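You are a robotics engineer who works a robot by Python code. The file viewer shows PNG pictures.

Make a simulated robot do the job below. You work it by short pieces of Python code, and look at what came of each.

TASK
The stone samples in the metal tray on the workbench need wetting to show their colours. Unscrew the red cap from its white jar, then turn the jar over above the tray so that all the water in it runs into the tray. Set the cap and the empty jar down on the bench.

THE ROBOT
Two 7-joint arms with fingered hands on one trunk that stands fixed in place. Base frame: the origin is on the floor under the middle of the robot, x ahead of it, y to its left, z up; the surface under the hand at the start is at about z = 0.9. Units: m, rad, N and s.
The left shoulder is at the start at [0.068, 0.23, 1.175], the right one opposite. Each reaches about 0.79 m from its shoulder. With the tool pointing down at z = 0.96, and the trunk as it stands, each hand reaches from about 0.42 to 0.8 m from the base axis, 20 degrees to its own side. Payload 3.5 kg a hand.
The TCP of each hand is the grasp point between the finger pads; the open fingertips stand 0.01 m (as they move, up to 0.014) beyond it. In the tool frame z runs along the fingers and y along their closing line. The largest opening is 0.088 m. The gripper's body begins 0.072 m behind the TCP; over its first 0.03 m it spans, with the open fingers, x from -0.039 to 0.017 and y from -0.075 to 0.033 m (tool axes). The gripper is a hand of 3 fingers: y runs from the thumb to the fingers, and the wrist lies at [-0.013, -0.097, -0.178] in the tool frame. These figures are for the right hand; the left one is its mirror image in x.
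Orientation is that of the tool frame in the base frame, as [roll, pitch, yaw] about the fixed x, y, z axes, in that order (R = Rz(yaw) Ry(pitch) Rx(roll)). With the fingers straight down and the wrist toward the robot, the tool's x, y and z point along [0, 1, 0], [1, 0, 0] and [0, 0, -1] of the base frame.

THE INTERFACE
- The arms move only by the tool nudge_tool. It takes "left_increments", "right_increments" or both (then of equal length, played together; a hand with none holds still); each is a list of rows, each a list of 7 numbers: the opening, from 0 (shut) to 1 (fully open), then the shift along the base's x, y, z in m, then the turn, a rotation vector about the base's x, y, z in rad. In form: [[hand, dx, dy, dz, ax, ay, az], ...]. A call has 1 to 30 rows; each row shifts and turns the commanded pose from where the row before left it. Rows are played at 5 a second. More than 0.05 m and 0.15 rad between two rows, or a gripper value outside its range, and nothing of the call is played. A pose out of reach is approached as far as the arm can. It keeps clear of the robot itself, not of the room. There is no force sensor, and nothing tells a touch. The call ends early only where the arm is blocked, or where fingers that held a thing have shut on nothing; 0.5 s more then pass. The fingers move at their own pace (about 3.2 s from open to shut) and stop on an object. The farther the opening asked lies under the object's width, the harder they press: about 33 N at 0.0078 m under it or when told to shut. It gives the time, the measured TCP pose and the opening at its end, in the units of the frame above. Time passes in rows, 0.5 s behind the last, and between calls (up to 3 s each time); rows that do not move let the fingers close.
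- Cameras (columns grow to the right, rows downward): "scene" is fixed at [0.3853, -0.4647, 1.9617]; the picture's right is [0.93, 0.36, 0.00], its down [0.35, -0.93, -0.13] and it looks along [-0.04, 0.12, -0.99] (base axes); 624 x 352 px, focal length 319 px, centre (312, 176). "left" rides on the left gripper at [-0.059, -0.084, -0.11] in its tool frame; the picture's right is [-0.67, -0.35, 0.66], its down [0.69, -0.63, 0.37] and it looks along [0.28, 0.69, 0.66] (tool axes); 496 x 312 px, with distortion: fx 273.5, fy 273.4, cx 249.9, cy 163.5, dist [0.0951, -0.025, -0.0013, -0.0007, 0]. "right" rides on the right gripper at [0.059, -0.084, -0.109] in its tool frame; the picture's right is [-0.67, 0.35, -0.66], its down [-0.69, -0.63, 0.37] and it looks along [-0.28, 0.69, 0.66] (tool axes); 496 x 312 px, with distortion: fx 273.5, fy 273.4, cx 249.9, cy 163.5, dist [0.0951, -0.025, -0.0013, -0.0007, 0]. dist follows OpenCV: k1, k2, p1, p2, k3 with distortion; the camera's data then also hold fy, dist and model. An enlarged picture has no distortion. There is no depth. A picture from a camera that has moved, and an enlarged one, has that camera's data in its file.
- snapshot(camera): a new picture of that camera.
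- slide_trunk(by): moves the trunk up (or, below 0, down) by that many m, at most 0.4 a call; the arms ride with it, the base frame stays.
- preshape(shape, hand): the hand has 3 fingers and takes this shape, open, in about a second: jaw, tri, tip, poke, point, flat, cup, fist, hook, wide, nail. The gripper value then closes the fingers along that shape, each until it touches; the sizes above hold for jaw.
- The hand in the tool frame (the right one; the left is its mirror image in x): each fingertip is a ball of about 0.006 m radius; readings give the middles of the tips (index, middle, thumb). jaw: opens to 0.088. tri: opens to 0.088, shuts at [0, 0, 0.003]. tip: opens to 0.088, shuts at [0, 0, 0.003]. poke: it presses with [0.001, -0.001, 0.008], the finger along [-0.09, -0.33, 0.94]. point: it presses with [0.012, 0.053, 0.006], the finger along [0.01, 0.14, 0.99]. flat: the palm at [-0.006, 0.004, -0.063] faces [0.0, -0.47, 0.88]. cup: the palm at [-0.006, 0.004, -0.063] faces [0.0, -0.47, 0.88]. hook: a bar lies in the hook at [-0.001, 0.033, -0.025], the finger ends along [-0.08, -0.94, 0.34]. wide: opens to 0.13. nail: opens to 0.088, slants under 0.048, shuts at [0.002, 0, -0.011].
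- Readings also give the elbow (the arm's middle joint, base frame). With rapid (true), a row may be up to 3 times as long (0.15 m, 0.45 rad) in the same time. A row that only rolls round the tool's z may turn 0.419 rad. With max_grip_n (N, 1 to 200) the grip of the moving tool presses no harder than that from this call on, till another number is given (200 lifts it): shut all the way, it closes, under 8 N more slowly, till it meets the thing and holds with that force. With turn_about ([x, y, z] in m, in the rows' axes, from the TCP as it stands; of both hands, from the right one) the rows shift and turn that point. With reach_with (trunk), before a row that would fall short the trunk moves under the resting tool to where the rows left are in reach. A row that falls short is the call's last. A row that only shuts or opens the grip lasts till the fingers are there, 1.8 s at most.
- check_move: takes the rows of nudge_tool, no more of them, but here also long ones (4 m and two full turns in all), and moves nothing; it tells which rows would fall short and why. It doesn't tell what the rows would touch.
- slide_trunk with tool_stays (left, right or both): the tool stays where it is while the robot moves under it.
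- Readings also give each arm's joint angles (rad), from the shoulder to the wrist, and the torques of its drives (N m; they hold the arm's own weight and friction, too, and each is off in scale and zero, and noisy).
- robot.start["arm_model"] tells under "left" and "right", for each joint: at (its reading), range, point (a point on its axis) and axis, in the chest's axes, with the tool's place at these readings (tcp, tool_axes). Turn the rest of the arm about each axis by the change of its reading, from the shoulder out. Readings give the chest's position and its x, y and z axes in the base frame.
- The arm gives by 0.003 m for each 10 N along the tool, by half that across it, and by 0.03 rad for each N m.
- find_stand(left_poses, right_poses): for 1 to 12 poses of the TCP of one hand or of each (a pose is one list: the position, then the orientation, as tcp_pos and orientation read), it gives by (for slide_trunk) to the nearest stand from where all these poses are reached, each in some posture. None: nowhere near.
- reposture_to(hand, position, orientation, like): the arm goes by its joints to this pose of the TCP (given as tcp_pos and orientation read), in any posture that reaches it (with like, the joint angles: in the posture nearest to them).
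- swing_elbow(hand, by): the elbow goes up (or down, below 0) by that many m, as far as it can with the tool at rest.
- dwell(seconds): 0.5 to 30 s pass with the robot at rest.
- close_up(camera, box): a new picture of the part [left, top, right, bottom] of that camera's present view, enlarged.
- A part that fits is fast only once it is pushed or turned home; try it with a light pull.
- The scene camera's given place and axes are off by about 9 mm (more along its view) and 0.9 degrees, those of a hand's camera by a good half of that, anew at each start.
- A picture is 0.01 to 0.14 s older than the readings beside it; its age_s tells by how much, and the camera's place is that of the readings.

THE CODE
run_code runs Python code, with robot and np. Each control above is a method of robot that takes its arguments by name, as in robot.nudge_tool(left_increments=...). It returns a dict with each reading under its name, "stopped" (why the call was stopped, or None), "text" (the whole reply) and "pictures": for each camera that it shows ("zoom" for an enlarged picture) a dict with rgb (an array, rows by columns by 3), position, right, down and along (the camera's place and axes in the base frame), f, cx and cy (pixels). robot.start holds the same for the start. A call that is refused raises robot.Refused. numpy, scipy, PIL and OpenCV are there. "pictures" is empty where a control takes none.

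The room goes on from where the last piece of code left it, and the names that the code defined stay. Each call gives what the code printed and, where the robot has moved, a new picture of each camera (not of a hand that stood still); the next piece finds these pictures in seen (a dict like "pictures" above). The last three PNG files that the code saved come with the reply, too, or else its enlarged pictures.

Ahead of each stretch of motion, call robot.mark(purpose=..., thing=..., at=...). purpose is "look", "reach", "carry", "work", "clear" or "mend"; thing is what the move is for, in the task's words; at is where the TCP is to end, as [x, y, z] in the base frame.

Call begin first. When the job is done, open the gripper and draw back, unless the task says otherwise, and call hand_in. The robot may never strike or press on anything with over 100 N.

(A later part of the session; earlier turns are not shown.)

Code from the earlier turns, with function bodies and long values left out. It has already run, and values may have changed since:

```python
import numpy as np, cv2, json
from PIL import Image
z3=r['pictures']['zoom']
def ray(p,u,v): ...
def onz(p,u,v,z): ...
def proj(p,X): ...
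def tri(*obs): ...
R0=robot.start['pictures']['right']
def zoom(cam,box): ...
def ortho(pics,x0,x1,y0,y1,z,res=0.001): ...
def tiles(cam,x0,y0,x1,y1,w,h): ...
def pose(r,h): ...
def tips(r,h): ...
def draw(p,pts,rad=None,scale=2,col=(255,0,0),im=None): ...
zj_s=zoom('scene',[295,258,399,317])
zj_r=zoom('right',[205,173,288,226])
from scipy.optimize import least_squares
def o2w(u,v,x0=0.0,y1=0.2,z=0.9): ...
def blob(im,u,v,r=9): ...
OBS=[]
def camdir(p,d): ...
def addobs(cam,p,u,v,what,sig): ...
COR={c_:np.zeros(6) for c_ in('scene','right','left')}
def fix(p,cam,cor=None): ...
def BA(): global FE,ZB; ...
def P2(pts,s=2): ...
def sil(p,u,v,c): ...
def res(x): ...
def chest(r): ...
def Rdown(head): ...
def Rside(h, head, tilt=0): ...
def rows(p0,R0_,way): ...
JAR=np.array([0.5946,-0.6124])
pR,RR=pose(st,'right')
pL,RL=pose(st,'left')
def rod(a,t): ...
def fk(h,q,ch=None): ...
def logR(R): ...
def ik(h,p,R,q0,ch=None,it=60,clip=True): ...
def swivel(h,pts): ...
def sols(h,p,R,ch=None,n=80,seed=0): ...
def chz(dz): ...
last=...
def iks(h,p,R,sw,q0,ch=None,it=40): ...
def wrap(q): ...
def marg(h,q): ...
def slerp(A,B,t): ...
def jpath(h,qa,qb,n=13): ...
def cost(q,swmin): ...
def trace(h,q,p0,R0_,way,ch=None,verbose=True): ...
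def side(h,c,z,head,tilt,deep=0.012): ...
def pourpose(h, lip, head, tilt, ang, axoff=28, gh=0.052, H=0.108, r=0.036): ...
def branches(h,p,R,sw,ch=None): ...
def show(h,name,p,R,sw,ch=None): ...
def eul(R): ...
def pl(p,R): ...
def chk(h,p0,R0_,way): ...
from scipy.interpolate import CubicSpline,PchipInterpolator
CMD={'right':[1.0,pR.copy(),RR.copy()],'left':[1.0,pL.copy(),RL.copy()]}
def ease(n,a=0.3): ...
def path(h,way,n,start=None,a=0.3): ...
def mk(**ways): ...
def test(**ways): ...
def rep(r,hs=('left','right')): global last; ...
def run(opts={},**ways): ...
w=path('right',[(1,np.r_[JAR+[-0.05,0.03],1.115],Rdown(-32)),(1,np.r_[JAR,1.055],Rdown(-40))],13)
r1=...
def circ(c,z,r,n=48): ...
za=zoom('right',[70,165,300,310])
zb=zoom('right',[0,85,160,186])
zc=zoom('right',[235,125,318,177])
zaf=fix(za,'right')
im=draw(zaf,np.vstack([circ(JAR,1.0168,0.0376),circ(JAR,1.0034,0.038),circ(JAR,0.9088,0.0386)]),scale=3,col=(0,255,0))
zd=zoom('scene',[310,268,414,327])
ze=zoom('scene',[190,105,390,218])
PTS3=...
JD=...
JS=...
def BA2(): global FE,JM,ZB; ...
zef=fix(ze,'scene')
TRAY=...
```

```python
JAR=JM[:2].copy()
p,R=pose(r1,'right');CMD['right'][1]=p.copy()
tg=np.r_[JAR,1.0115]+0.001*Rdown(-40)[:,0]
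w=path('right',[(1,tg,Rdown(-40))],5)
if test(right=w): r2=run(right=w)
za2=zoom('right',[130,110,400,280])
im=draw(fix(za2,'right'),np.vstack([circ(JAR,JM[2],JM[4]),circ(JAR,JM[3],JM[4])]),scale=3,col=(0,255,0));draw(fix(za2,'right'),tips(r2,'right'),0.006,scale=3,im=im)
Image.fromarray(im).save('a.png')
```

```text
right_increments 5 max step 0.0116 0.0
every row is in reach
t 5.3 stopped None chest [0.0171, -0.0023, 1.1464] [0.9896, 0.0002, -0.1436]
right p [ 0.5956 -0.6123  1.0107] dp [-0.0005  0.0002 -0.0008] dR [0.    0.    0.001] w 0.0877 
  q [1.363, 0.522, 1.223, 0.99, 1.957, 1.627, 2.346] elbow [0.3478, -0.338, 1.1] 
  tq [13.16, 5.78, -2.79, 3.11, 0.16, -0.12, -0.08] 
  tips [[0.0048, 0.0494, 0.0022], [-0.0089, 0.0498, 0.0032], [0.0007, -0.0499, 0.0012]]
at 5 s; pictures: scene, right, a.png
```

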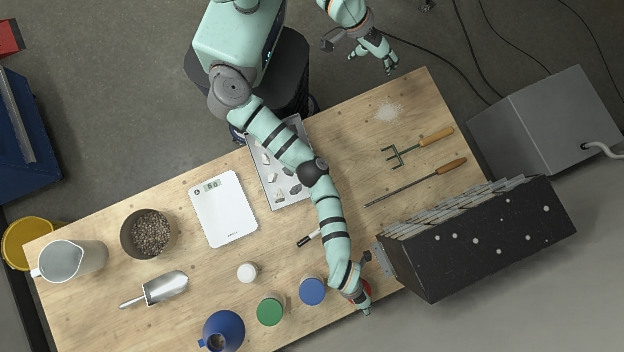

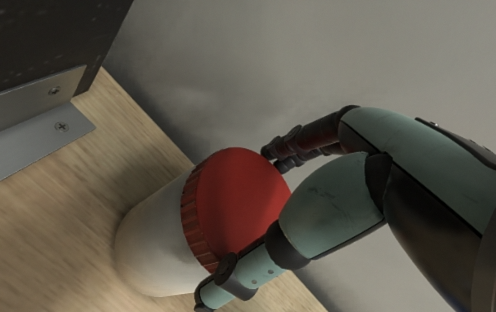

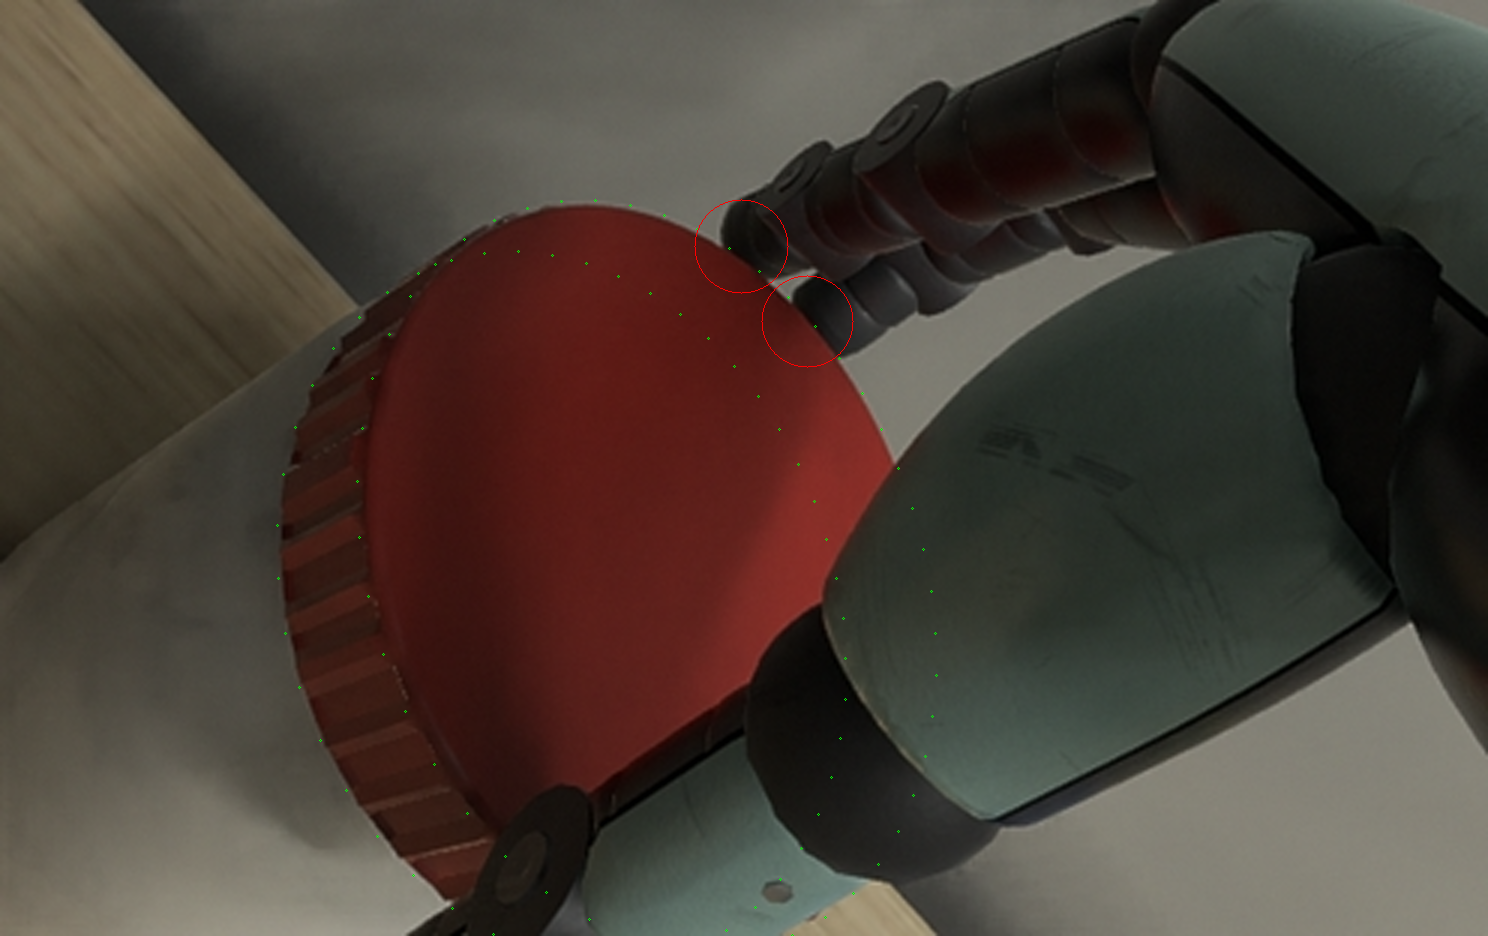

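```python
def hold(h,g,n=1): return [(g,CMD[h][1].copy(),CMD[h][2])]*n
r3=run(right=hold('right',0.6))
print(r3['text'])
za3=zoom('right',[100,120,400,309])
im=draw(fix(za3,'right'),np.vstack([circ(JAR,JM[2],JM[4]),circ(JAR,JM[3],JM[4]),circ(JAR,JM[6],JM[5])]),scale=3,col=(0,255,0));draw(fix(za3,'right'),tips(r3,'right'),0.006,scale=3,im=im)
Image.fromarray(im).save('a.png')
```

```text
t 6.4 stopped None chest [0.0171, -0.0023, 1.1464] [0.9896, 0.0002, -0.1435]
right p [ 0.5956 -0.6124  1.0108] dp [-0.0005  0.0001 -0.0007] dR [0.002 0.002 0.001] w 0.0731 
  q [1.363, 0.524, 1.222, 0.99, 1.955, 1.628, 2.346] elbow [0.3478, -0.338, 1.1] 
  tq [13.57, 6.48, -2.9, 2.57, 0.04, -0.08, -0.04] 
  tips [[0.0065, 0.0404, 0.004], [-0.0096, 0.0409, 0.0025], [-0.0008, -0.0401, 0.0032]]
clock: 6.4
left_tcp_pos: [0.3996, -0.0697, 1.2493]
left_orientation: [-3.14, -0.002, 1.572]
left_width: 0.0877
left_shape: jaw
left_fingertips: [[-0.0047, 0.0491, 0.0025], [0.0086, 0.05, 0.0023], [-0.0002, -0.0493, 0.001]]
left_joint angles: [2.519, 0.641, -1.407, 1.625, 2.381, -1.908, 2.145]
left_joint torques: [9.89, 4.57, 3.93, -4.03, -0.34, -0.12, 0.0]
left_elbow: [0.2678, 0.2284, 1.4013]
right_tcp_pos: [0.5956, -0.6124, 1.0108]
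right_orientation: [-3.139, 0.0, 0.874]
right_width: 0.0731
right_shape: jaw
right_fingertips: [[0.0065, 0.0404, 0.004], [-0.0096, 0.0409, 0.0025], [-0.0008, -0.0401, 0.0032]]
right_joint angles: [1.363, 0.524, 1.222, 0.99, 1.955, 1.628, 2.346]
right_joint torques: [13.57, 6.48, -2.9, 2.57, 0.04, -0.08, -0.04]
right_elbow: [0.3478, -0.338, 1.1]
right joints allow a turn about the tool's z of: [0.524, -0.873]
trunk travel left (down, up): [-0.224, 0.23]
chest position: [0.0171, -0.0023, 1.1464]
chest axes: [[0.9896, 0.0002, -0.1435], [0.0, 1.0, 0.0015], [0.1435, -0.0015, 0.9896]]
at 6 s; pictures: scene, right, a.png
```

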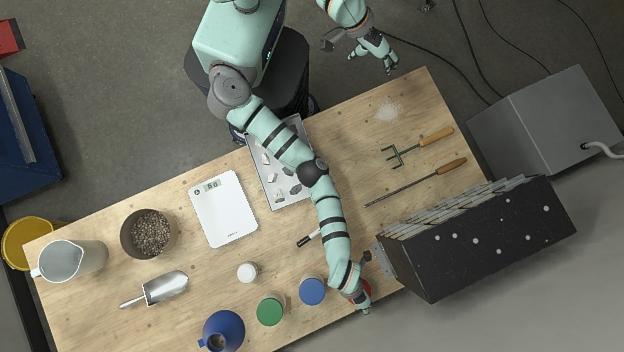

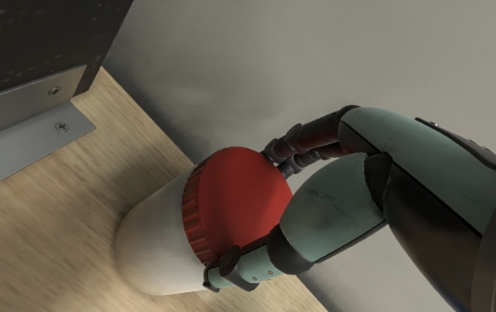

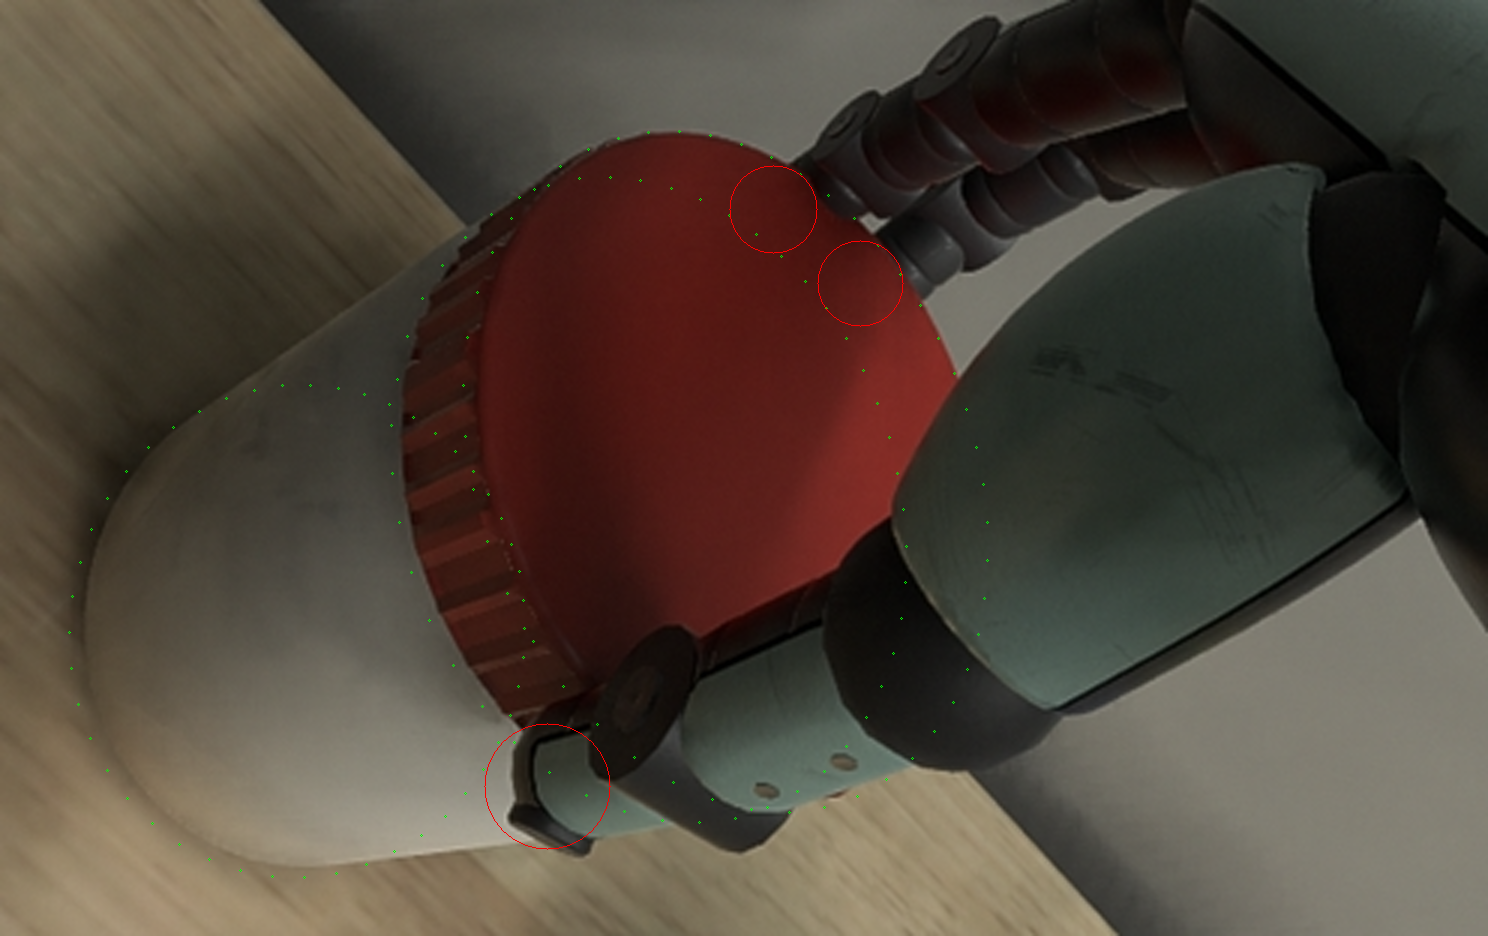

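```python
robot.mark(purpose='carry',thing='white jar with the red cap',at=[0.45,-0.235,1.011])
r4=robot.slide_trunk(by=0.17)
for h in('left','right'): CMD[h][1]=CMD[h][1]+[0,0,0.17]
rep(r4);print(r4['text'])
za4=zoom('right',[100,120,400,309])
Image.fromarray(np.vstack([za3['rgb'],za4['rgb']])).resize((992,1248),Image.BICUBIC).save('a.png')
```

```text
t 9.0 stopped None chest [-0.0231, -0.0028, 1.3205] [0.9999, 0.0, -0.0137]
left p [ 0.4015 -0.0701  1.4193] dp [ 0.002  -0.0007 -0.0001] dR [-0.001 -0.004 -0.002] w 0.0877 
  q [2.45, 0.599, -1.585, 1.532, 2.34, -1.676, 1.929] elbow [0.2166, 0.2217, 1.5918] 
  tq [10.9, 6.43, 4.0, -4.59, -0.26, -0.13, 0.01] 
  tips [[-0.0047, 0.0491, 0.0025], [0.0086, 0.05, 0.0023], [-0.0002, -0.0493, 0.001]]
right p [ 0.5974 -0.6135  1.1782] dp [ 0.0013 -0.001  -0.0033] dR [ 0.003 -0.004 -0.001] w 0.072 
  q [1.37, 0.585, 1.401, 0.621, 1.81, 1.332, 2.58] elbow [0.3105, -0.3568, 1.3178] 
  tq [15.23, 5.49, -2.75, 2.84, 0.06, -0.22, -0.06] 
  tips [[0.0065, 0.0404, 0.004], [-0.0104, 0.0411, 0.0037], [-0.0008, -0.0401, 0.0032]]
clock: 9.0
left_tcp_pos: [0.4015, -0.0701, 1.4193]
left_orientation: [3.138, 0.0, 1.57]
left_width: 0.0877
left_shape: jaw
left_fingertips: [[-0.0047, 0.0491, 0.0025], [0.0086, 0.05, 0.0023], [-0.0002, -0.0493, 0.001]]
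left_joint angles: [2.45, 0.599, -1.585, 1.532, 2.34, -1.676, 1.929]
left_joint torques: [10.9, 6.43, 4.0, -4.59, -0.26, -0.13, 0.01]
left_elbow: [0.2166, 0.2217, 1.5918]
right_tcp_pos: [0.5974, -0.6135, 1.1782]
right_orientation: [3.14, -0.005, 0.872]
right_width: 0.072
right_shape: jaw
right_fingertips: [[0.0065, 0.0404, 0.004], [-0.0104, 0.0411, 0.0037], [-0.0008, -0.0401, 0.0032]]
right_joint angles: [1.37, 0.585, 1.401, 0.621, 1.81, 1.332, 2.58]
right_joint torques: [15.23, 5.49, -2.75, 2.84, 0.06, -0.22, -0.06]
right_elbow: [0.3105, -0.3568, 1.3178]
trunk travel left (down, up): [-0.394, 0.06]
chest position: [-0.0231, -0.0028, 1.3205]
chest axes: [[0.9999, 0.0, -0.0137], [0.0, 1.0, 0.0018], [0.0137, -0.0018, 0.9999]]
at 9 s; pictures: scene, right, left, a.png
```

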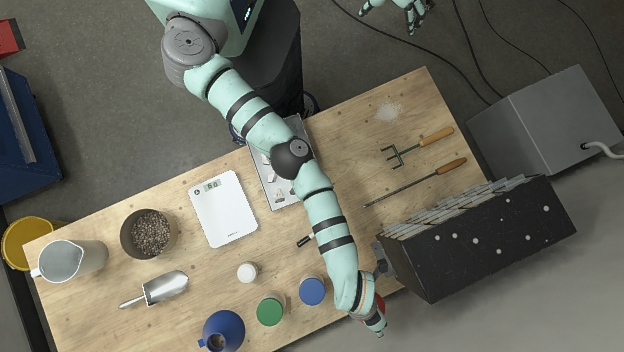

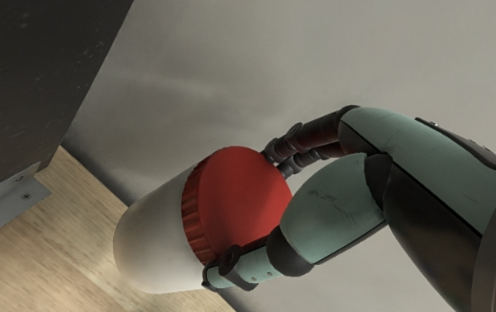

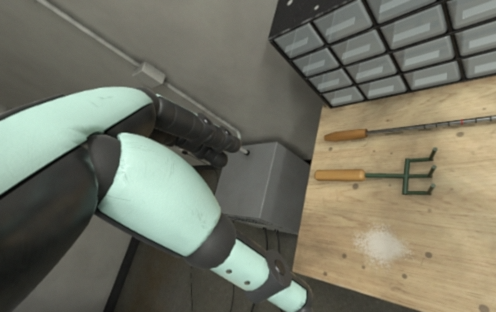

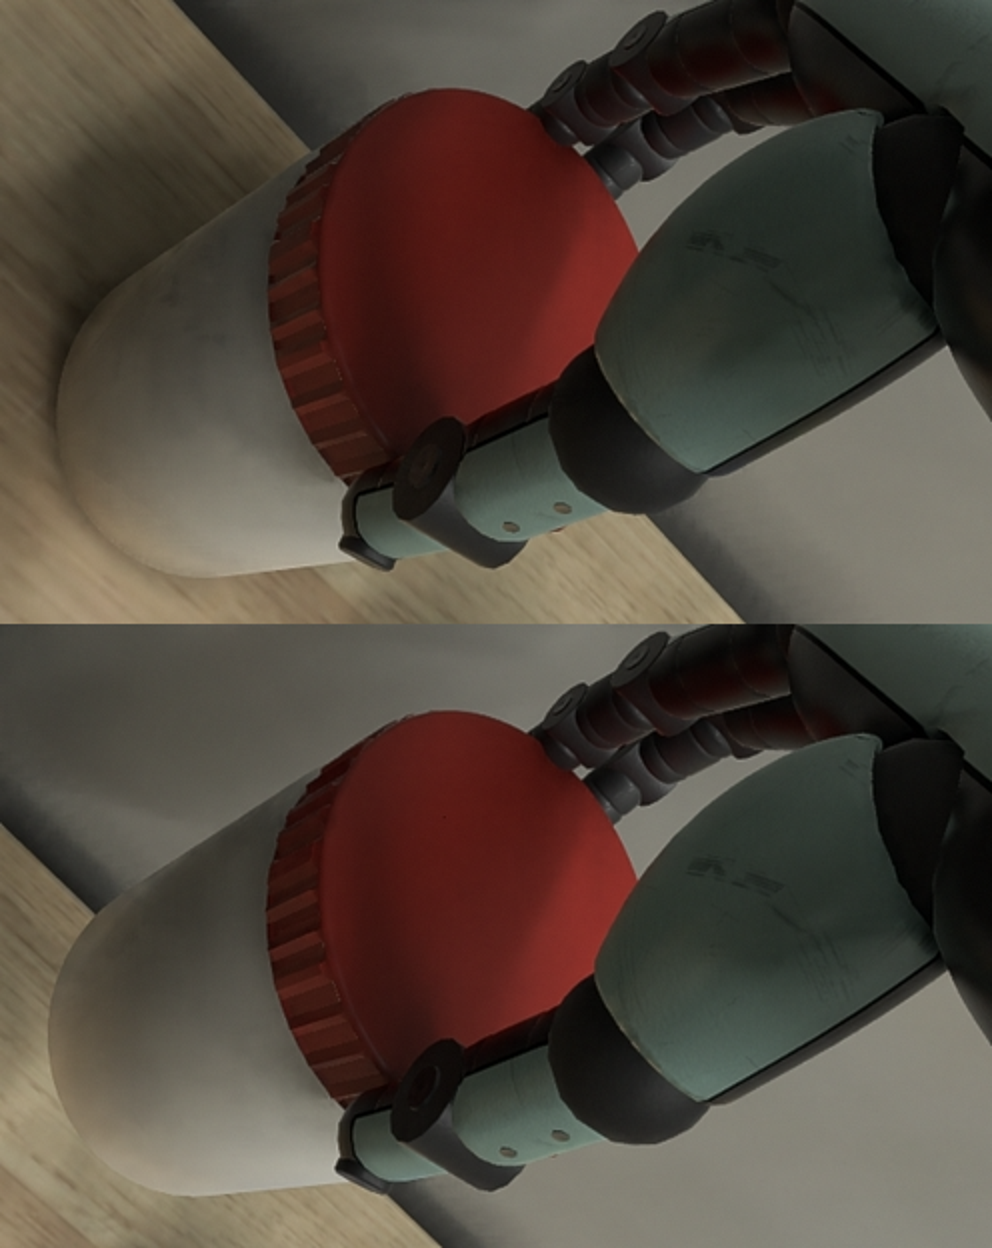

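```python
CH=chest(r4)
for h in('left','right'): CMD[h][1]=pose(r4,h)[0]
def chk2(wr,wl):
    r=robot.check_move(**mk(right=wr,left=wl));return ' | '.join(l[:200] for l in r['text'].split('\n') if 'fingertips' not in l)
for W in([0.46,-0.255],[0.44,-0.225],[0.42,-0.2]):
  W=np.array(W)
  for h0 in(-60,-75,-90):
    way=[(0.6,[0.52,-0.52,1.12],Rdown(-40)),(0.6,[0.46,-0.38,1.08],Rdown(-45)),(0.6,np.r_[W,1.04],Rdown(h0+10)),(0.6,np.r_[W,1.011],Rdown(h0)),(0.6,np.r_[W,1.011],Rdown(h0))]
    way+=[(0.6,np.r_[W,1.011],Rdown(h0+15*i)) for i in range(1,(105-h0)//15+1)]
    wl=[(1,[0.40,0.0,1.25],slerp(RL,Rside('left',-80,15),0.4)),(1,*side('left',W+[-0.06,0.17],1.08,-80,25)),(1,*side('left',W+[-0.04,0.1],0.99,-80,15)),(1,*side('left',W+[-0.04,0.1],0.99,-80,15))]
    wl+=[(1,*side('left',W,0.957,-80,15))]*(len(way)-4)
    print(W,h0,len(way),chk2(way,wl))
_=trace('right',np.array(r4['right_joint angles']),CMD['right'][1],CMD['right'][2],way)
_=trace('left',np.array(r4['left_joint angles']),CMD['left'][1],CMD['left'][2],wl[:5])
```

```text
[ 0.46  -0.255] -60 16 left hand would fall short: row 5, 6, 7, 8, 9, 10, 11, 12, 13, 14, 15, 16 (row 5: the arm would meet the robot's body; short by 0.032 m and 0.0 rad; the last pose is in reach with the trunk moved by - | right hand would fall short: row 4, 5, 6 (row 4: joint 7 at its end (1 is at the shoulder); short by 0.021 m and 0.122 rad; another posture of the arm reaches the last pose; with reach_with the robot 
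[ 0.46  -0.255] -75 17 left hand would fall short: row 5, 6, 7, 8, 9, 10, 11, 12, 13, 14, 15, 16, 17 (row 5: the arm would meet the robot's body; short by 0.032 m and 0.0 rad; the last pose is in reach with the trunk moved  | right hand would fall short: row 4, 5, 6, 7, 8, 9, 10 (row 4: joint 6, 7 at its end (1 is at the shoulder); short by 0.013 m and 0.07 rad; another posture of the arm reaches the last pose; with reach_
[ 0.46  -0.255] -90 18 left hand would fall short: row 5, 6, 7, 8, 9, 10, 11, 12, 13, 14, 15, 16, 17, 18 (row 5: the arm would meet the robot's body; short by 0.031 m and 0.0 rad; the last pose is in reach with the trunk mo | right hand would fall short: row 4, 5, 6, 7, 8, 9, 10, 11 (row 4: joint 6, 7 at its end (1 is at the shoulder); short by 0.022 m and 0.122 rad; another posture of the arm reaches the last pose; with r
[ 0.44  -0.225] -60 16 left hand would fall short: row 5, 6, 7, 8, 9, 10, 11, 12, 13, 14, 15, 16 (row 5: the arm would meet the robot's body; short by 0.005 m and 0.0 rad; another posture of the arm reaches the last pose; w | right hand would fall short: row 4, 5, 6, 7, 8 (row 4: joint 6, 7 at its end (1 is at the shoulder); short by 0.008 m and 0.035 rad; another posture of the arm reaches the last pose; with reach_with t
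[ 0.44  -0.225] -75 17 left hand would fall short: row 5, 6, 7, 8, 9, 10, 11, 12, 13, 14, 15, 16, 17 (row 5: the arm would meet the robot's body; short by 0.005 m and 0.0 rad; another posture of the arm reaches the last pos | right hand would fall short: row 4, 5, 6, 7, 8, 9 (row 4: joint 6, 7 at its end (1 is at the shoulder); short by 0.005 m and 0.017 rad; another posture of the arm reaches the last pose; with reach_wit
[ 0.44  -0.225] -90 18 left hand would fall short: row 5, 6, 7, 8, 9, 10, 11, 12, 13, 14, 15, 16, 17, 18 (row 5: the arm would meet the robot's body; short by 0.005 m and 0.0 rad; another posture of the arm reaches the last | right hand would fall short: row 3, 4, 5, 6, 7, 8, 9, 10 (row 3: the arm would meet the robot's body; short by 0.007 m and 0.017 rad; another posture of the arm reaches the last pose; with reach_with 
[ 0.42 -0.2 ] -60 16 right hand would fall short: row 6, 7, 8 (row 6: joint 6, 7 at its end (1 is at the shoulder); short by 0.002 m and 0.105 rad; another posture of the arm reaches the last pose; with reach_with the rob
[ 0.42 -0.2 ] -75 17 right hand would fall short: row 3, 4, 5, 7, 8, 9 (row 3: the arm would meet the robot's body; short by 0.004 m and 0.0 rad; another posture of the arm reaches the last pose; with reach_with the robot
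[ 0.42 -0.2 ] -90 18 right hand would fall short: row 3, 4, 5, 6, 8, 9, 10 (row 3: the arm would meet the robot's body; short by 0.035 m and 0.122 rad; another posture of the arm reaches the last pose; with reach_with the
[1.26 0.02 1.47 1.54 1.85 1.54 2.16] sw -62 err 0.0 elb [ 0.32 -0.21  1.23] wr [ 0.43 -0.46  1.3 ]
[ 0.81 -0.38  0.91  2.    1.79  1.81  2.42] sw -42 err 0.0 elb [ 0.22 -0.12  1.12] wr [ 0.38 -0.32  1.26]
[ 0.44 -0.3  -0.06  1.82  0.84  2.82  2.98] sw -14 err 0.0 elb [ 0.15 -0.14  1.07] wr [ 0.39 -0.1   1.22]
[ 0.46 -0.38  0.07  1.78  0.73  2.84  2.98] sw -20 err 0.033 elb [ 0.15 -0.12  1.08] wr [ 0.4  -0.11  1.22]
[ 0.46 -0.38  0.07  1.78  0.73  2.84  2.98] sw -20 err 0.033 elb [ 0.15 -0.12  1.08] wr [ 0.4  -0.11  1.22]
[ 0.38 -0.2  -0.14  1.83  0.97  2.84  2.98] sw -7 err 0.026 elb [ 0.14 -0.17  1.05] wr [ 0.38 -0.11  1.2 ]
[ 0.34  0.01 -0.31  1.93  1.27  2.84  2.98] sw 7 err 0.007 elb [ 0.14 -0.23  1.04] wr [ 0.36 -0.12  1.19]
[ 0.38  0.27 -0.46  2.03  1.57  2.84  2.98] sw 24 err 0.082 elb [ 0.15 -0.3   1.06] wr [ 0.34 -0.13  1.2 ]
[ 0.16 -0.29 -0.06  2.09  1.87  1.99  2.84] sw -17 err 0.0 elb [ 0.08 -0.15  1.04] wr [ 0.33 -0.16  1.19]
[ 0.15 -0.21 -0.03  2.14  2.11  1.98  2.64] sw -12 err 0.0 elb [ 0.08 -0.18  1.03] wr [ 0.32 -0.19  1.19]
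[ 0.15 -0.12  0.01  2.15  2.36  2.    2.44] sw -7 err 0.0 elb [ 0.08 -0.2   1.03] wr [ 0.32 -0.21  1.19]
[ 0.17 -0.02  0.05  2.13  2.6   2.03  2.25] sw -2 err 0.0 elb [ 0.09 -0.23  1.03] wr [ 0.33 -0.24  1.19]
[0.2  0.07 0.09 2.08 2.82 2.07 2.05] sw 3 err 0.0 elb [ 0.1  -0.26  1.03] wr [ 0.34 -0.26  1.19]
[0.26 0.03 0.19 2.01 2.84 2.23 1.66] sw 0 err 0.0 elb [ 0.12 -0.25  1.04] wr [ 0.36 -0.28  1.19]
[0.33 0.05 0.24 1.91 2.84 2.41 1.32] sw -1 err 0.0 elb [ 0.14 -0.26  1.04] wr [ 0.38 -0.29  1.19]
[0.39 0.11 0.23 1.8  2.84 2.58 1.02] sw 2 err 0.0 elb [ 0.16 -0.27  1.05] wr [ 0.41 -0.3   1.19]
[0.45 0.19 0.17 1.68 2.84 2.73 0.73] sw 7 err 0.0 elb [ 0.17 -0.29  1.07] wr [ 0.43 -0.3   1.19]
[0.51 0.26 0.08 1.56 2.84 2.84 0.46] sw 13 err 0.006 elb [ 0.19 -0.3   1.08] wr [ 0.46 -0.29  1.19]
[ 2.    1.   -1.66  2.3   1.32 -1.12  2.58] sw 118 err 0.0 elb [0.26 0.36 1.49] wr [0.29 0.09 1.4 ]
[ 0.8   0.75 -1.4   2.25 -0.   -1.14  2.98] sw 74 err 0.0 elb [0.23 0.39 1.17] wr [0.23 0.11 1.14]
[ 0.47  0.39 -1.24  1.73 -0.58 -0.69  2.98] sw 48 err 0.0 elb [0.16 0.32 1.07] wr [0.25 0.05 1.02]
[ 0.47  0.39 -1.24  1.73 -0.58 -0.69  2.98] sw 48 err 0.0 elb [0.16 0.32 1.07] wr [0.25 0.05 1.02]
[ 0.48 -0.03 -1.08  1.19 -0.87 -0.45  2.98] sw 30 err 0.0 elb [0.16 0.19 1.06] wr [ 0.29 -0.05  0.99]
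at 9 s; pictures: scene
```

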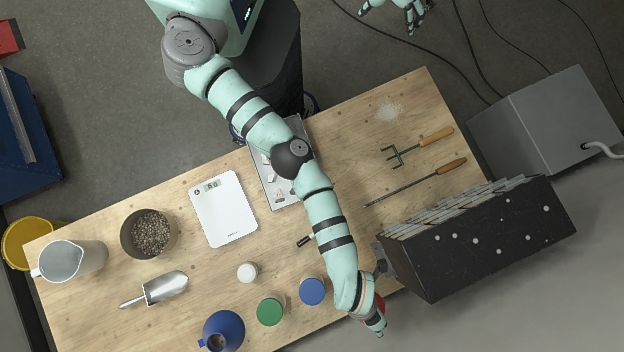

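```python
import re
def bad(h,way):
    r=robot.check_move(**mk(**{h:way}));k=h+' hand would fall short'
    if k not in r: return [],''
    t=str(r[k]);m=re.match(r'\s*row ([\d, ]+)',t);return [int(x) for x in m.group(1).replace(' ','').split(',') if x],t[m.end():m.end()+90]
for W in([0.46,-0.255],[0.44,-0.225],[0.42,-0.2],[0.42,-0.17]):
  W=np.array(W)
  for h0 in(-40,-50):
    hs=list(range(h0,121,10))
    way=[(0.6,[0.52,-0.52,1.12],Rdown(-40)),(0.6,[0.46,-0.38,1.07],Rdown(-35)),(0.6,np.r_[W,1.04],Rdown(-35))]+[(0.6,np.r_[W,1.011],Rdown(a_)) for a_ in hs]
    b_,t=bad('right',way);print(W,h0,[hs[i-4] if i>3 else 'r%d'%i for i in b_],t)
  for tl in(12,22):
    hs=list(range(-60,-131,-10))
    wl=[(1,[0.40,0.0,1.25],slerp(RL,Rside('left',-80,15),0.4)),(1,*side('left',W+[-0.06,0.17],1.08,-80,25)),(1,*side('left',W+[-0.04,0.1],0.99,-80,tl))]+[(1,*side('left',W,0.957,a_,tl)) for a_ in hs]
    b_,t=bad('left',wl);print('    left tilt',tl,[hs[i-4] if i>3 else 'r%d'%i for i in b_],t)
W=np.array([0.42,-0.2])
for lip in([0.30,-0.31],[0.28,-0.29],[0.31,-0.33]):
  for hd in(-100,-115,-130):
    wl=[(1,[0.40,0.0,1.25],slerp(RL,Rside('left',-80,15),0.4)),(1,*side('left',W+[-0.06,0.17],1.08,-80,25)),(1,*side('left',W,0.957,-95,15))]
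    wl+=[(1,*pourpose('left',lip+[z_],hd,15,a_)) for a_,z_ in((0,1.07),(45,1.05),(90,1.01),(130,1.0),(165,1.0))]
    print(lip,hd,bad('left',wl))
```

```text
[ 0.46  -0.255] -40 [120] (row 20: joint 5, 6 at its end (1 is at the shoulder); short by 0.002 m and 0.192 rad; ano
[ 0.46  -0.255] -50 [-50, -40, 120] (row 4: joint 7 at its end (1 is at the shoulder); short by 0.006 m and 0.052 rad; another
    left tilt 12 [-60, -70, -80, -90, -100, -110, -120, -130] (row 4: the arm would meet the robot's body; short by 0.069 m and 0.209 rad; the last pose
    left tilt 22 [-60, -70, -80, -100, -120, -130] (row 4: the arm would meet the robot's body; short by 0.037 m and 0.105 rad; the last pose
[ 0.44  -0.225] -40 [110, 120] (row 19: joint 5, 6 at its end (1 is at the shoulder); short by 0.001 m and 0.07 rad; anot
[ 0.44  -0.225] -50 [-50, -40, 110, 120] (row 4: the arm would meet the robot's body; short by 0.008 m and 0.07 rad; another postur
    left tilt 12 [-60, -70, -80, -90, -100, -110, -120, -130] (row 4: the arm would meet the robot's body; short by 0.05 m and 0.157 rad; the last pose 
    left tilt 22 [-60, -70, -130] (row 4: the arm would meet the robot's body; short by 0.021 m and 0.07 rad; the last pose 
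[ 0.42 -0.2 ] -40 [110, 120] (row 19: joint 5, 6 at its end (1 is at the shoulder); short by 0.001 m and 0.07 rad; anot
[ 0.42 -0.2 ] -50 [-50, -40, 110, 120] (row 4: joint 7 at its end (1 is at the shoulder); short by 0.007 m and 0.07 rad; another 
    left tilt 12 [-60, -70, -80, -130] (row 4: the arm would meet the robot's body; short by 0.033 m and 0.105 rad; the last pose
    left tilt 22 [-60] (row 4: the arm would meet the robot's body; short by 0.009 m and 0.035 rad; another postu
[ 0.42 -0.17] -40 [-40, 120] (row 4: the arm would meet the robot's body; short by 0.006 m and 0.017 rad; another postu
[ 0.42 -0.17] -50 [-40, -30, -20, 120] (row 5: joint 6, 7 at its end (1 is at the shoulder); short by 0.003 m and 0.122 rad; anot
    left tilt 12 [-60, -70] (row 4: the arm would meet the robot's body; short by 0.018 m and 0.052 rad; another postu
    left tilt 22 [] 
[0.3, -0.31] -100 ([], '')
[0.3, -0.31] -115 ([6], "(row 6: the arm would meet the robot's body; short by 0.007 m and 0.506 rad; another postu")
[0.3, -0.31] -130 ([], '')
[0.28, -0.29] -100 ([], '')
[0.28, -0.29] -115 ([], '')
[0.28, -0.29] -130 ([], '')
[0.31, -0.33] -100 ([], '')
[0.31, -0.33] -115 ([5], "(row 5: the arm would meet the robot's body; short by 0.01 m and 0.209 rad; another postur")
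[0.31, -0.33] -130 ([4, 5, 6, 7], "(row 4: the arm would meet the robot's body; short by 0.019 m and 0.07 rad; another postur")
at 9 s; pictures: scene
```

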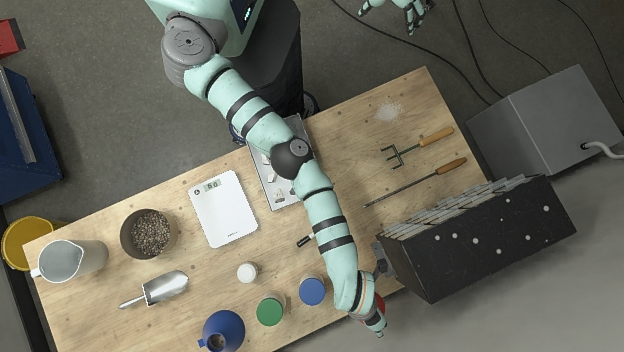

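```python
def spheres(h,q,ch=None):
    p,R,pts,_=fk(h,q,ch);s=1 if h=='right' else -1
    T=[([0.005*s,0.05,0],0.008),([-0.009*s,0.05,0],0.008),([0,-0.05,0],0.008),([0.008*s,0.048,-0.03],0.011),([-0.012*s,0.05,-0.03],0.011),([0,-0.048,-0.03],0.011),([0,0.022,-0.065],0.022),([0,-0.04,-0.065],0.018),([-0.005*s,-0.015,-0.09],0.027),([-0.013*s,-0.05,-0.118],0.033),([-0.013*s,-0.075,-0.15],0.04),([0.063*s,-0.094,-0.119],0.024)]
    S=[(p+R@np.array(c_),r_) for c_,r_ in T]
    S+=[(pts[5]+(pts[3]-pts[5])*t,0.046) for t in np.linspace(0,1,7)]
    return np.array([c_ for c_,_ in S]),np.array([r_ for _,r_ in S])
def clear(wr,wl,r0):
    qr=trace('right',np.array(r0['right_joint angles']),CMD['right'][1],CMD['right'][2],wr,verbose=False)
    ql_=trace('left',np.array(r0['left_joint angles']),CMD['left'][1],CMD['left'][2],wl,verbose=False)
    for i,(a_,b_) in enumerate(zip(qr,ql_)):
        A,ra=spheres('right',a_);B,rb=spheres('left',b_)
        D=np.linalg.norm(A[:,None]-B[None],axis=2)-ra[:,None]-rb[None];k=np.unravel_index(D.argmin(),D.shape)
        print(i,'gap',D.min().round(3),tuple(int(x) for x in k),'low R',(A[:,2]-ra).min().round(3),'low L',(B[:,2]-rb).min().round(3),int((B[:,2]-rb).argmin()),'R',wr[i][1].round(3),'L',wl[i][1].round(3))
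W=np.array([0.41,-0.18]);HL=-90;TL_=17;ZG=0.956
RG=Rside('left',HL,TL_);preL=np.r_[W,ZG]-0.075*RG[:,2]
N=20
wr=path('right',[(0.6,[0.515,-0.52,1.125],Rdown(-38)),(0.6,[0.45,-0.37,1.08],Rdown(-34)),(0.6,np.r_[W+[0.005,-0.035],1.05],Rdown(-32)),(0.6,np.r_[W,1.017],Rdown(-32))],N)
wl=path('left',[(1,[0.41,0.0,1.22],slerp(CMD['left'][2],RG,0.45)),(1,[0.41,-0.02,1.04],slerp(CMD['left'][2],RG,0.9)),(1,preL,RG)],N)
clear(wr,wl,r4);test(right=wr,left=wl)
ext=[(0.6,np.r_[W,1.011],Rdown(a_)) for a_ in(-32,-20,-8,10,30,50,70,90,100,105)]
print(chk2(wr+ext,wl+[(1,*side('left',W,ZG,HL,TL_))]*10))
```

```text
0 gap 0.244 (18, 11) low R 1.168 low L 1.407 1 R [ 0.594 -0.611  1.176] L [ 0.402 -0.068  1.415]
1 gap 0.238 (18, 2) low R 1.163 low L 1.395 1 R [ 0.586 -0.603  1.171] L [ 0.403 -0.061  1.404]
2 gap 0.223 (18, 2) low R 1.154 low L 1.376 1 R [ 0.572 -0.59   1.162] L [ 0.404 -0.051  1.385]
3 gap 0.206 (18, 2) low R 1.143 low L 1.351 1 R [ 0.555 -0.573  1.151] L [ 0.405 -0.038  1.36 ]
4 gap 0.187 (18, 2) low R 1.132 low L 1.322 1 R [ 0.537 -0.551  1.14 ] L [ 0.407 -0.025  1.332]
5 gap 0.165 (18, 2) low R 1.12 low L 1.291 1 R [ 0.52  -0.527  1.128] L [ 0.408 -0.014  1.302]
6 gap 0.143 (18, 2) low R 1.11 low L 1.259 1 R [ 0.504 -0.501  1.118] L [ 0.409 -0.006  1.271]
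7 gap 0.119 (18, 2) low R 1.1 low L 1.228 1 R [ 0.49  -0.473  1.108] L [ 0.41  -0.001  1.24 ]
8 gap 0.098 (18, 2) low R 1.091 low L 1.196 1 R [ 0.477 -0.444  1.099] L [ 0.41  -0.     1.209]
9 gap 0.086 (18, 2) low R 1.083 low L 1.163 1 R [ 0.465 -0.414  1.091] L [ 0.41  -0.001  1.177]
10 gap 0.126 (18, 2) low R 1.075 low L 1.129 1 R [ 0.454 -0.383  1.083] L [ 0.41  -0.003  1.144]
11 gap 0.153 (17, 2) low R 1.053 low L 1.096 1 R [ 0.445 -0.353  1.076] L [ 0.41  -0.007  1.111]
12 gap 0.166 (17, 2) low R 1.034 low L 1.064 1 R [ 0.437 -0.32   1.071] L [ 0.41  -0.011  1.08 ]
13 gap 0.173 (16, 2) low R 1.022 low L 1.037 1 R [ 0.429 -0.287  1.067] L [ 0.41  -0.017  1.053]
14 gap 0.165 (11, 2) low R 1.014 low L 1.013 1 R [ 0.422 -0.255  1.061] L [ 0.41  -0.025  1.03 ]
15 gap 0.138 (11, 11) low R 1.01 low L 0.994 1 R [ 0.417 -0.227  1.054] L [ 0.41  -0.045  1.011]
16 gap 0.103 (11, 11) low R 1.006 low L 0.979 1 R [ 0.414 -0.206  1.045] L [ 0.41  -0.069  0.996]
17 gap 0.072 (2, 2) low R 1.003 low L 0.969 1 R [ 0.411 -0.192  1.031] L [ 0.41  -0.09   0.986]
18 gap 0.051 (2, 2) low R 1.001 low L 0.963 1 R [ 0.41  -0.183  1.02 ] L [ 0.41  -0.104  0.98 ]
19 gap 0.044 (2, 2) low R 1.001 low L 0.961 1 R [ 0.41  -0.18   1.017] L [ 0.41  -0.108  0.978]
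right_increments 20 max step 0.0344 0.014
left_increments 20 max step 0.0333 0.098
every row is in reach
every row is in reach
at 9 s; pictures: scene
```

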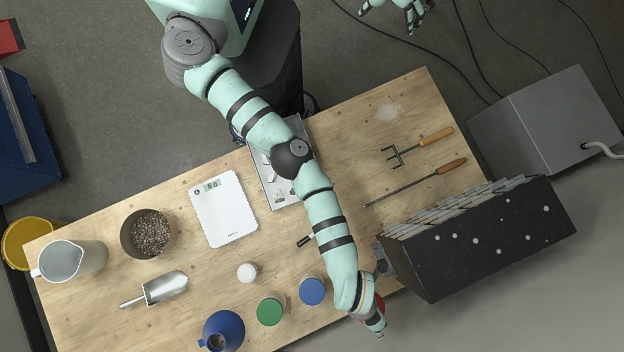

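```python
robot.mark(purpose='carry',thing='white jar with the red cap',at=[0.41,-0.18,1.011])
r5=run(right=wr,left=wl)
za5=zoom('right',[100,120,400,309]);zs5=zoom('scene',[270,70,400,144])
Image.fromarray(np.vstack([za3['rgb'],za5['rgb']])).resize((992,1248),Image.BICUBIC).save('a.png')
Image.fromarray(draw(fix(zs5,'scene'),np.vstack([tips(r5,'left'),tips(r5,'right')]),0.006)).save('b.png')
L5=robot.snapshot(camera='left')['pictures']['left']
p,R=pose(r5,'right');c5=(p-0.0015*R[:,0])[:2]
Image.fromarray(draw(fix(L5,'left'),np.vstack([circ(c5,p[2]+0.007,0.0377),circ(c5,p[2]-0.007,0.0377),circ(c5,p[2]-0.1015,0.0387)]),scale=3,col=(0,255,0))).save('c.png')
```

```text
t 15.0 stopped None chest [-0.0249, -0.0016, 1.321] [0.9999, 0.0, -0.0122]
right p [ 0.4096 -0.1802  1.0186] dp [-0.0004 -0.0002  0.0016] dR [-0.002 -0.004 -0.002] w 0.0721 
  q [0.213, 0.0, -0.293, 2.108, 1.82, 2.328, 2.978] elbow [0.102, -0.2256, 1.0325] 
  tq [6.87, -1.1, 0.35, 3.81, -0.16, -0.44, 0.02] 
  tips [[0.0058, 0.04, 0.0038], [-0.0082, 0.0413, 0.0027], [-0.0008, -0.0401, 0.0032]]
left p [ 0.4069 -0.107   0.98  ] dp [-0.0031  0.0013  0.0021] dR [-0.004  0.002  0.002] w 0.0877 
  q [0.494, 0.384, -1.103, 1.599, -0.361, -0.307, 2.543] elbow [0.1734, 0.3156, 1.0742] 
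  tq [9.9, 0.29, 3.52, 4.26, -0.1, 0.22, -0.01] 
  tips [[-0.0047, 0.0491, 0.0025], [0.0086, 0.05, 0.0023], [-0.0002, -0.0493, 0.001]]
at 15 s; pictures: scene, right, left, a.png, b.png, c.png
```

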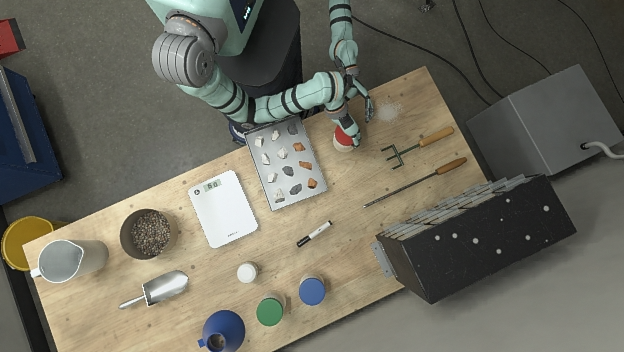

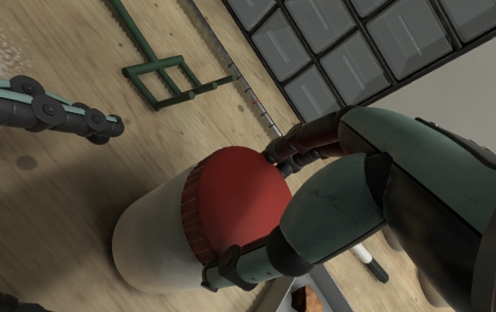

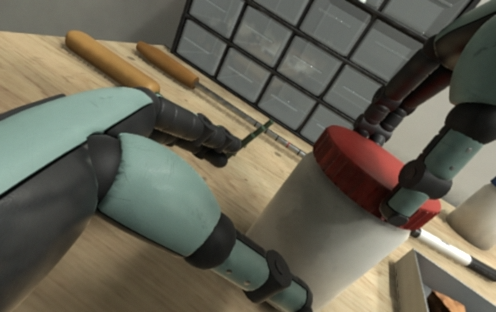

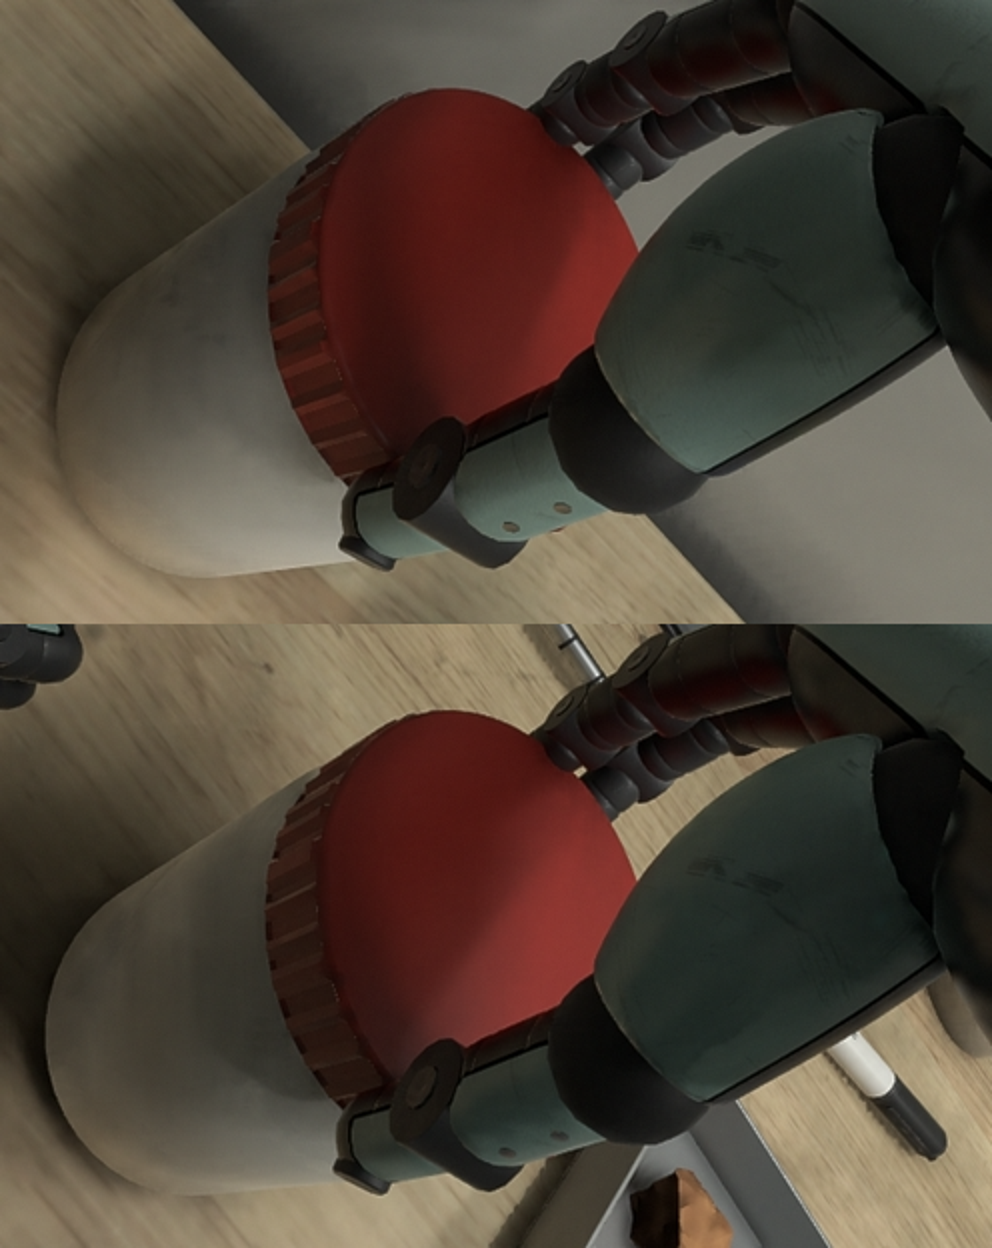

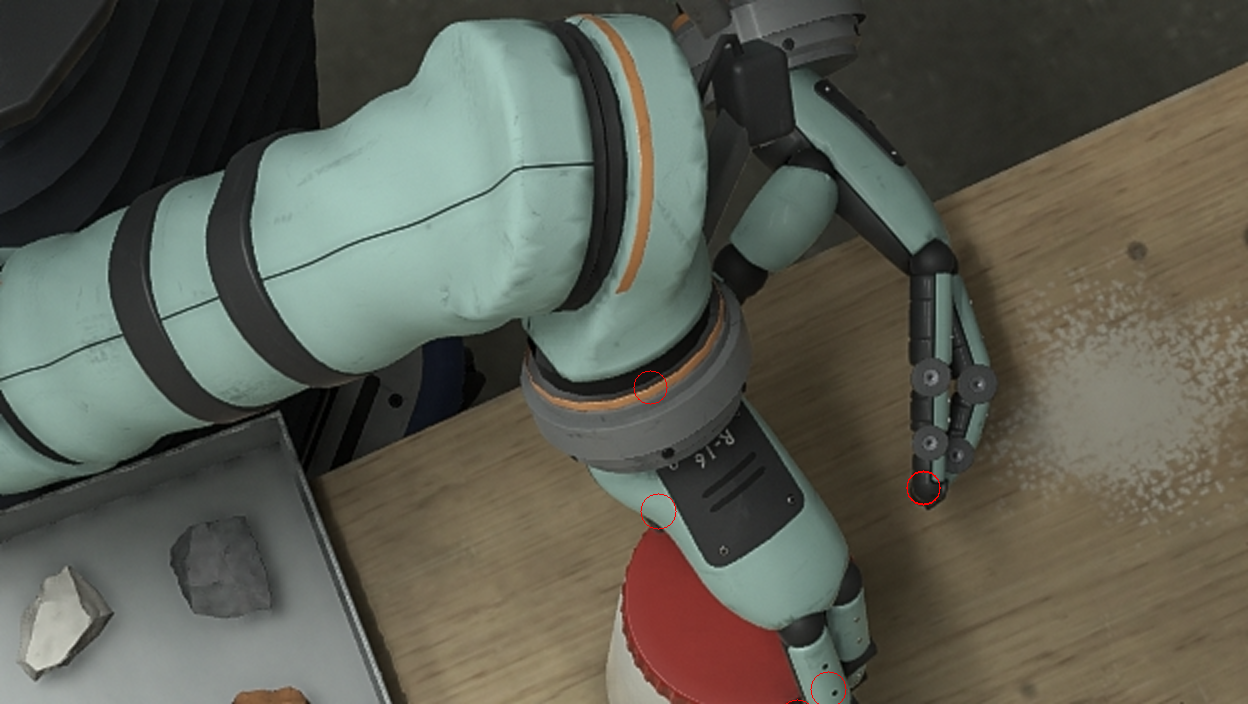

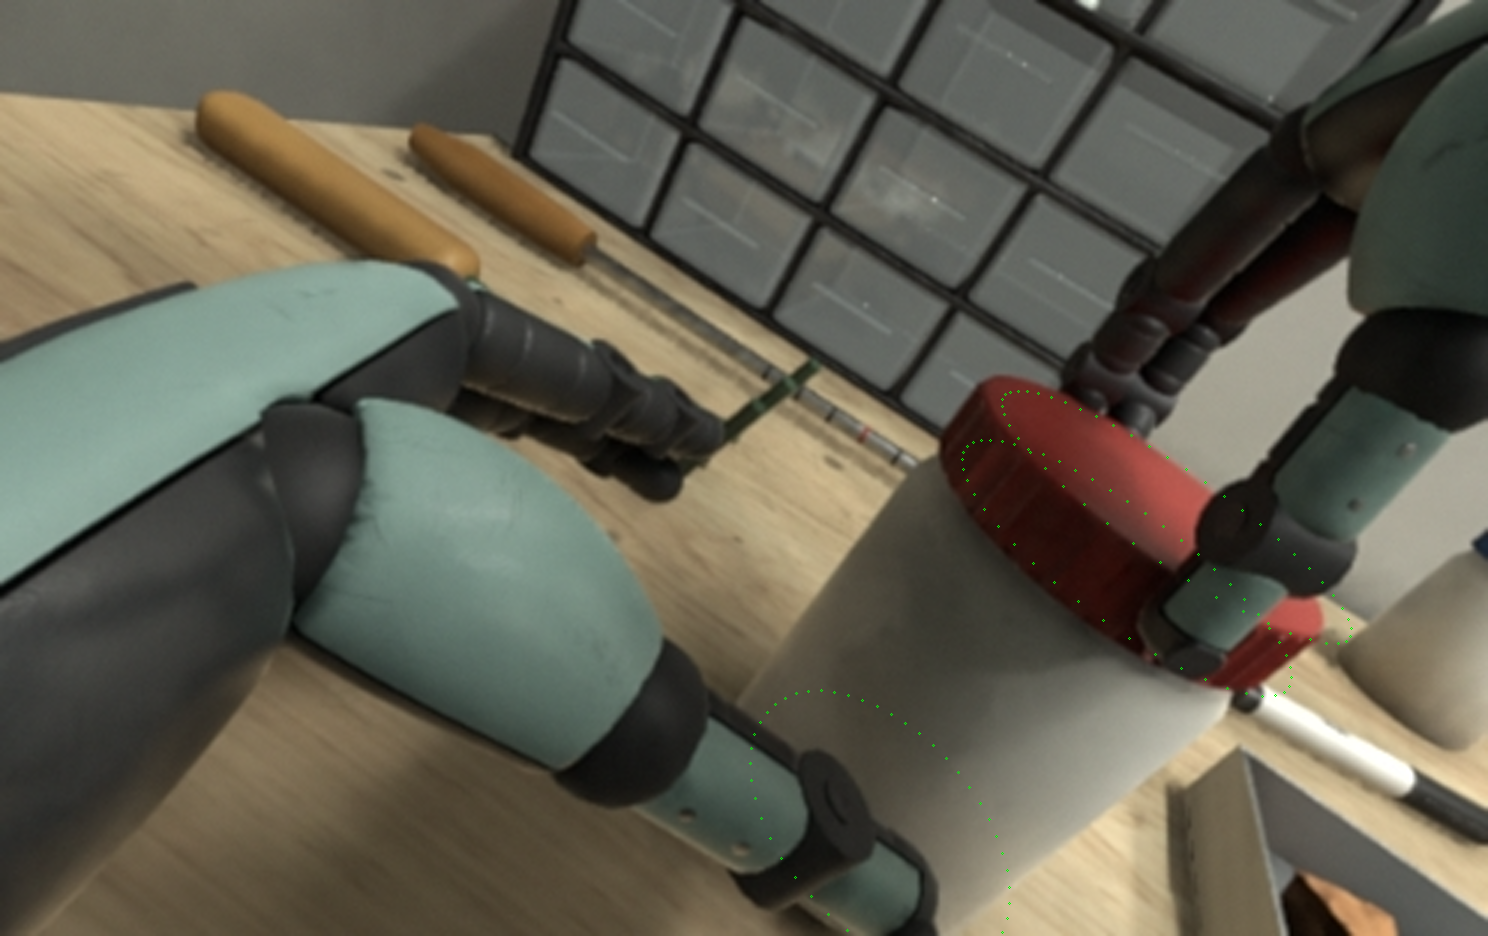

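```python
R5=robot.snapshot(camera='right')['pictures']['right']
q1=zoom('right',[0,40,260,204]);q2=zoom('left',[300,100,496,223]);q3=zoom('right',[180,200,358,312]);q4=zoom('left',[170,80,330,181]);q5=zoom('left',[337,212,496,312])
up=lambda p:cv2.resize(p['rgb'],(992,624),interpolation=cv2.INTER_CUBIC)
def gam(im,g=0.7): return (255*(im/255.)**g).astype(np.uint8)
Image.fromarray(gam(np.vstack([up(q1),up(q3)]))).save('a.png');Image.fromarray(gam(np.vstack([up(q2),up(q4)]))).save('b.png');Image.fromarray(gam(up(q5))).save('c.png')
print([q_['rgb'].shape for q_ in(q1,q2,q3,q4,q5)])
print('k2 in q1',proj(fix(q1,'right'),FE['k2'])*2,'k7',proj(fix(q1,'right'),FE['k7'])*2,proj(fix(q4,'left'),FE['k7'])*2)
```

```text
[(312, 496, 3), (312, 496, 3), (312, 496, 3), (312, 496, 3), (312, 496, 3)]
k2 in q1 [[115.7472 457.7218]] k7 [[904.6358 249.9343]] [[688.5588 453.3554]]
at 15 s; pictures: a.png, b.png, c.png
```

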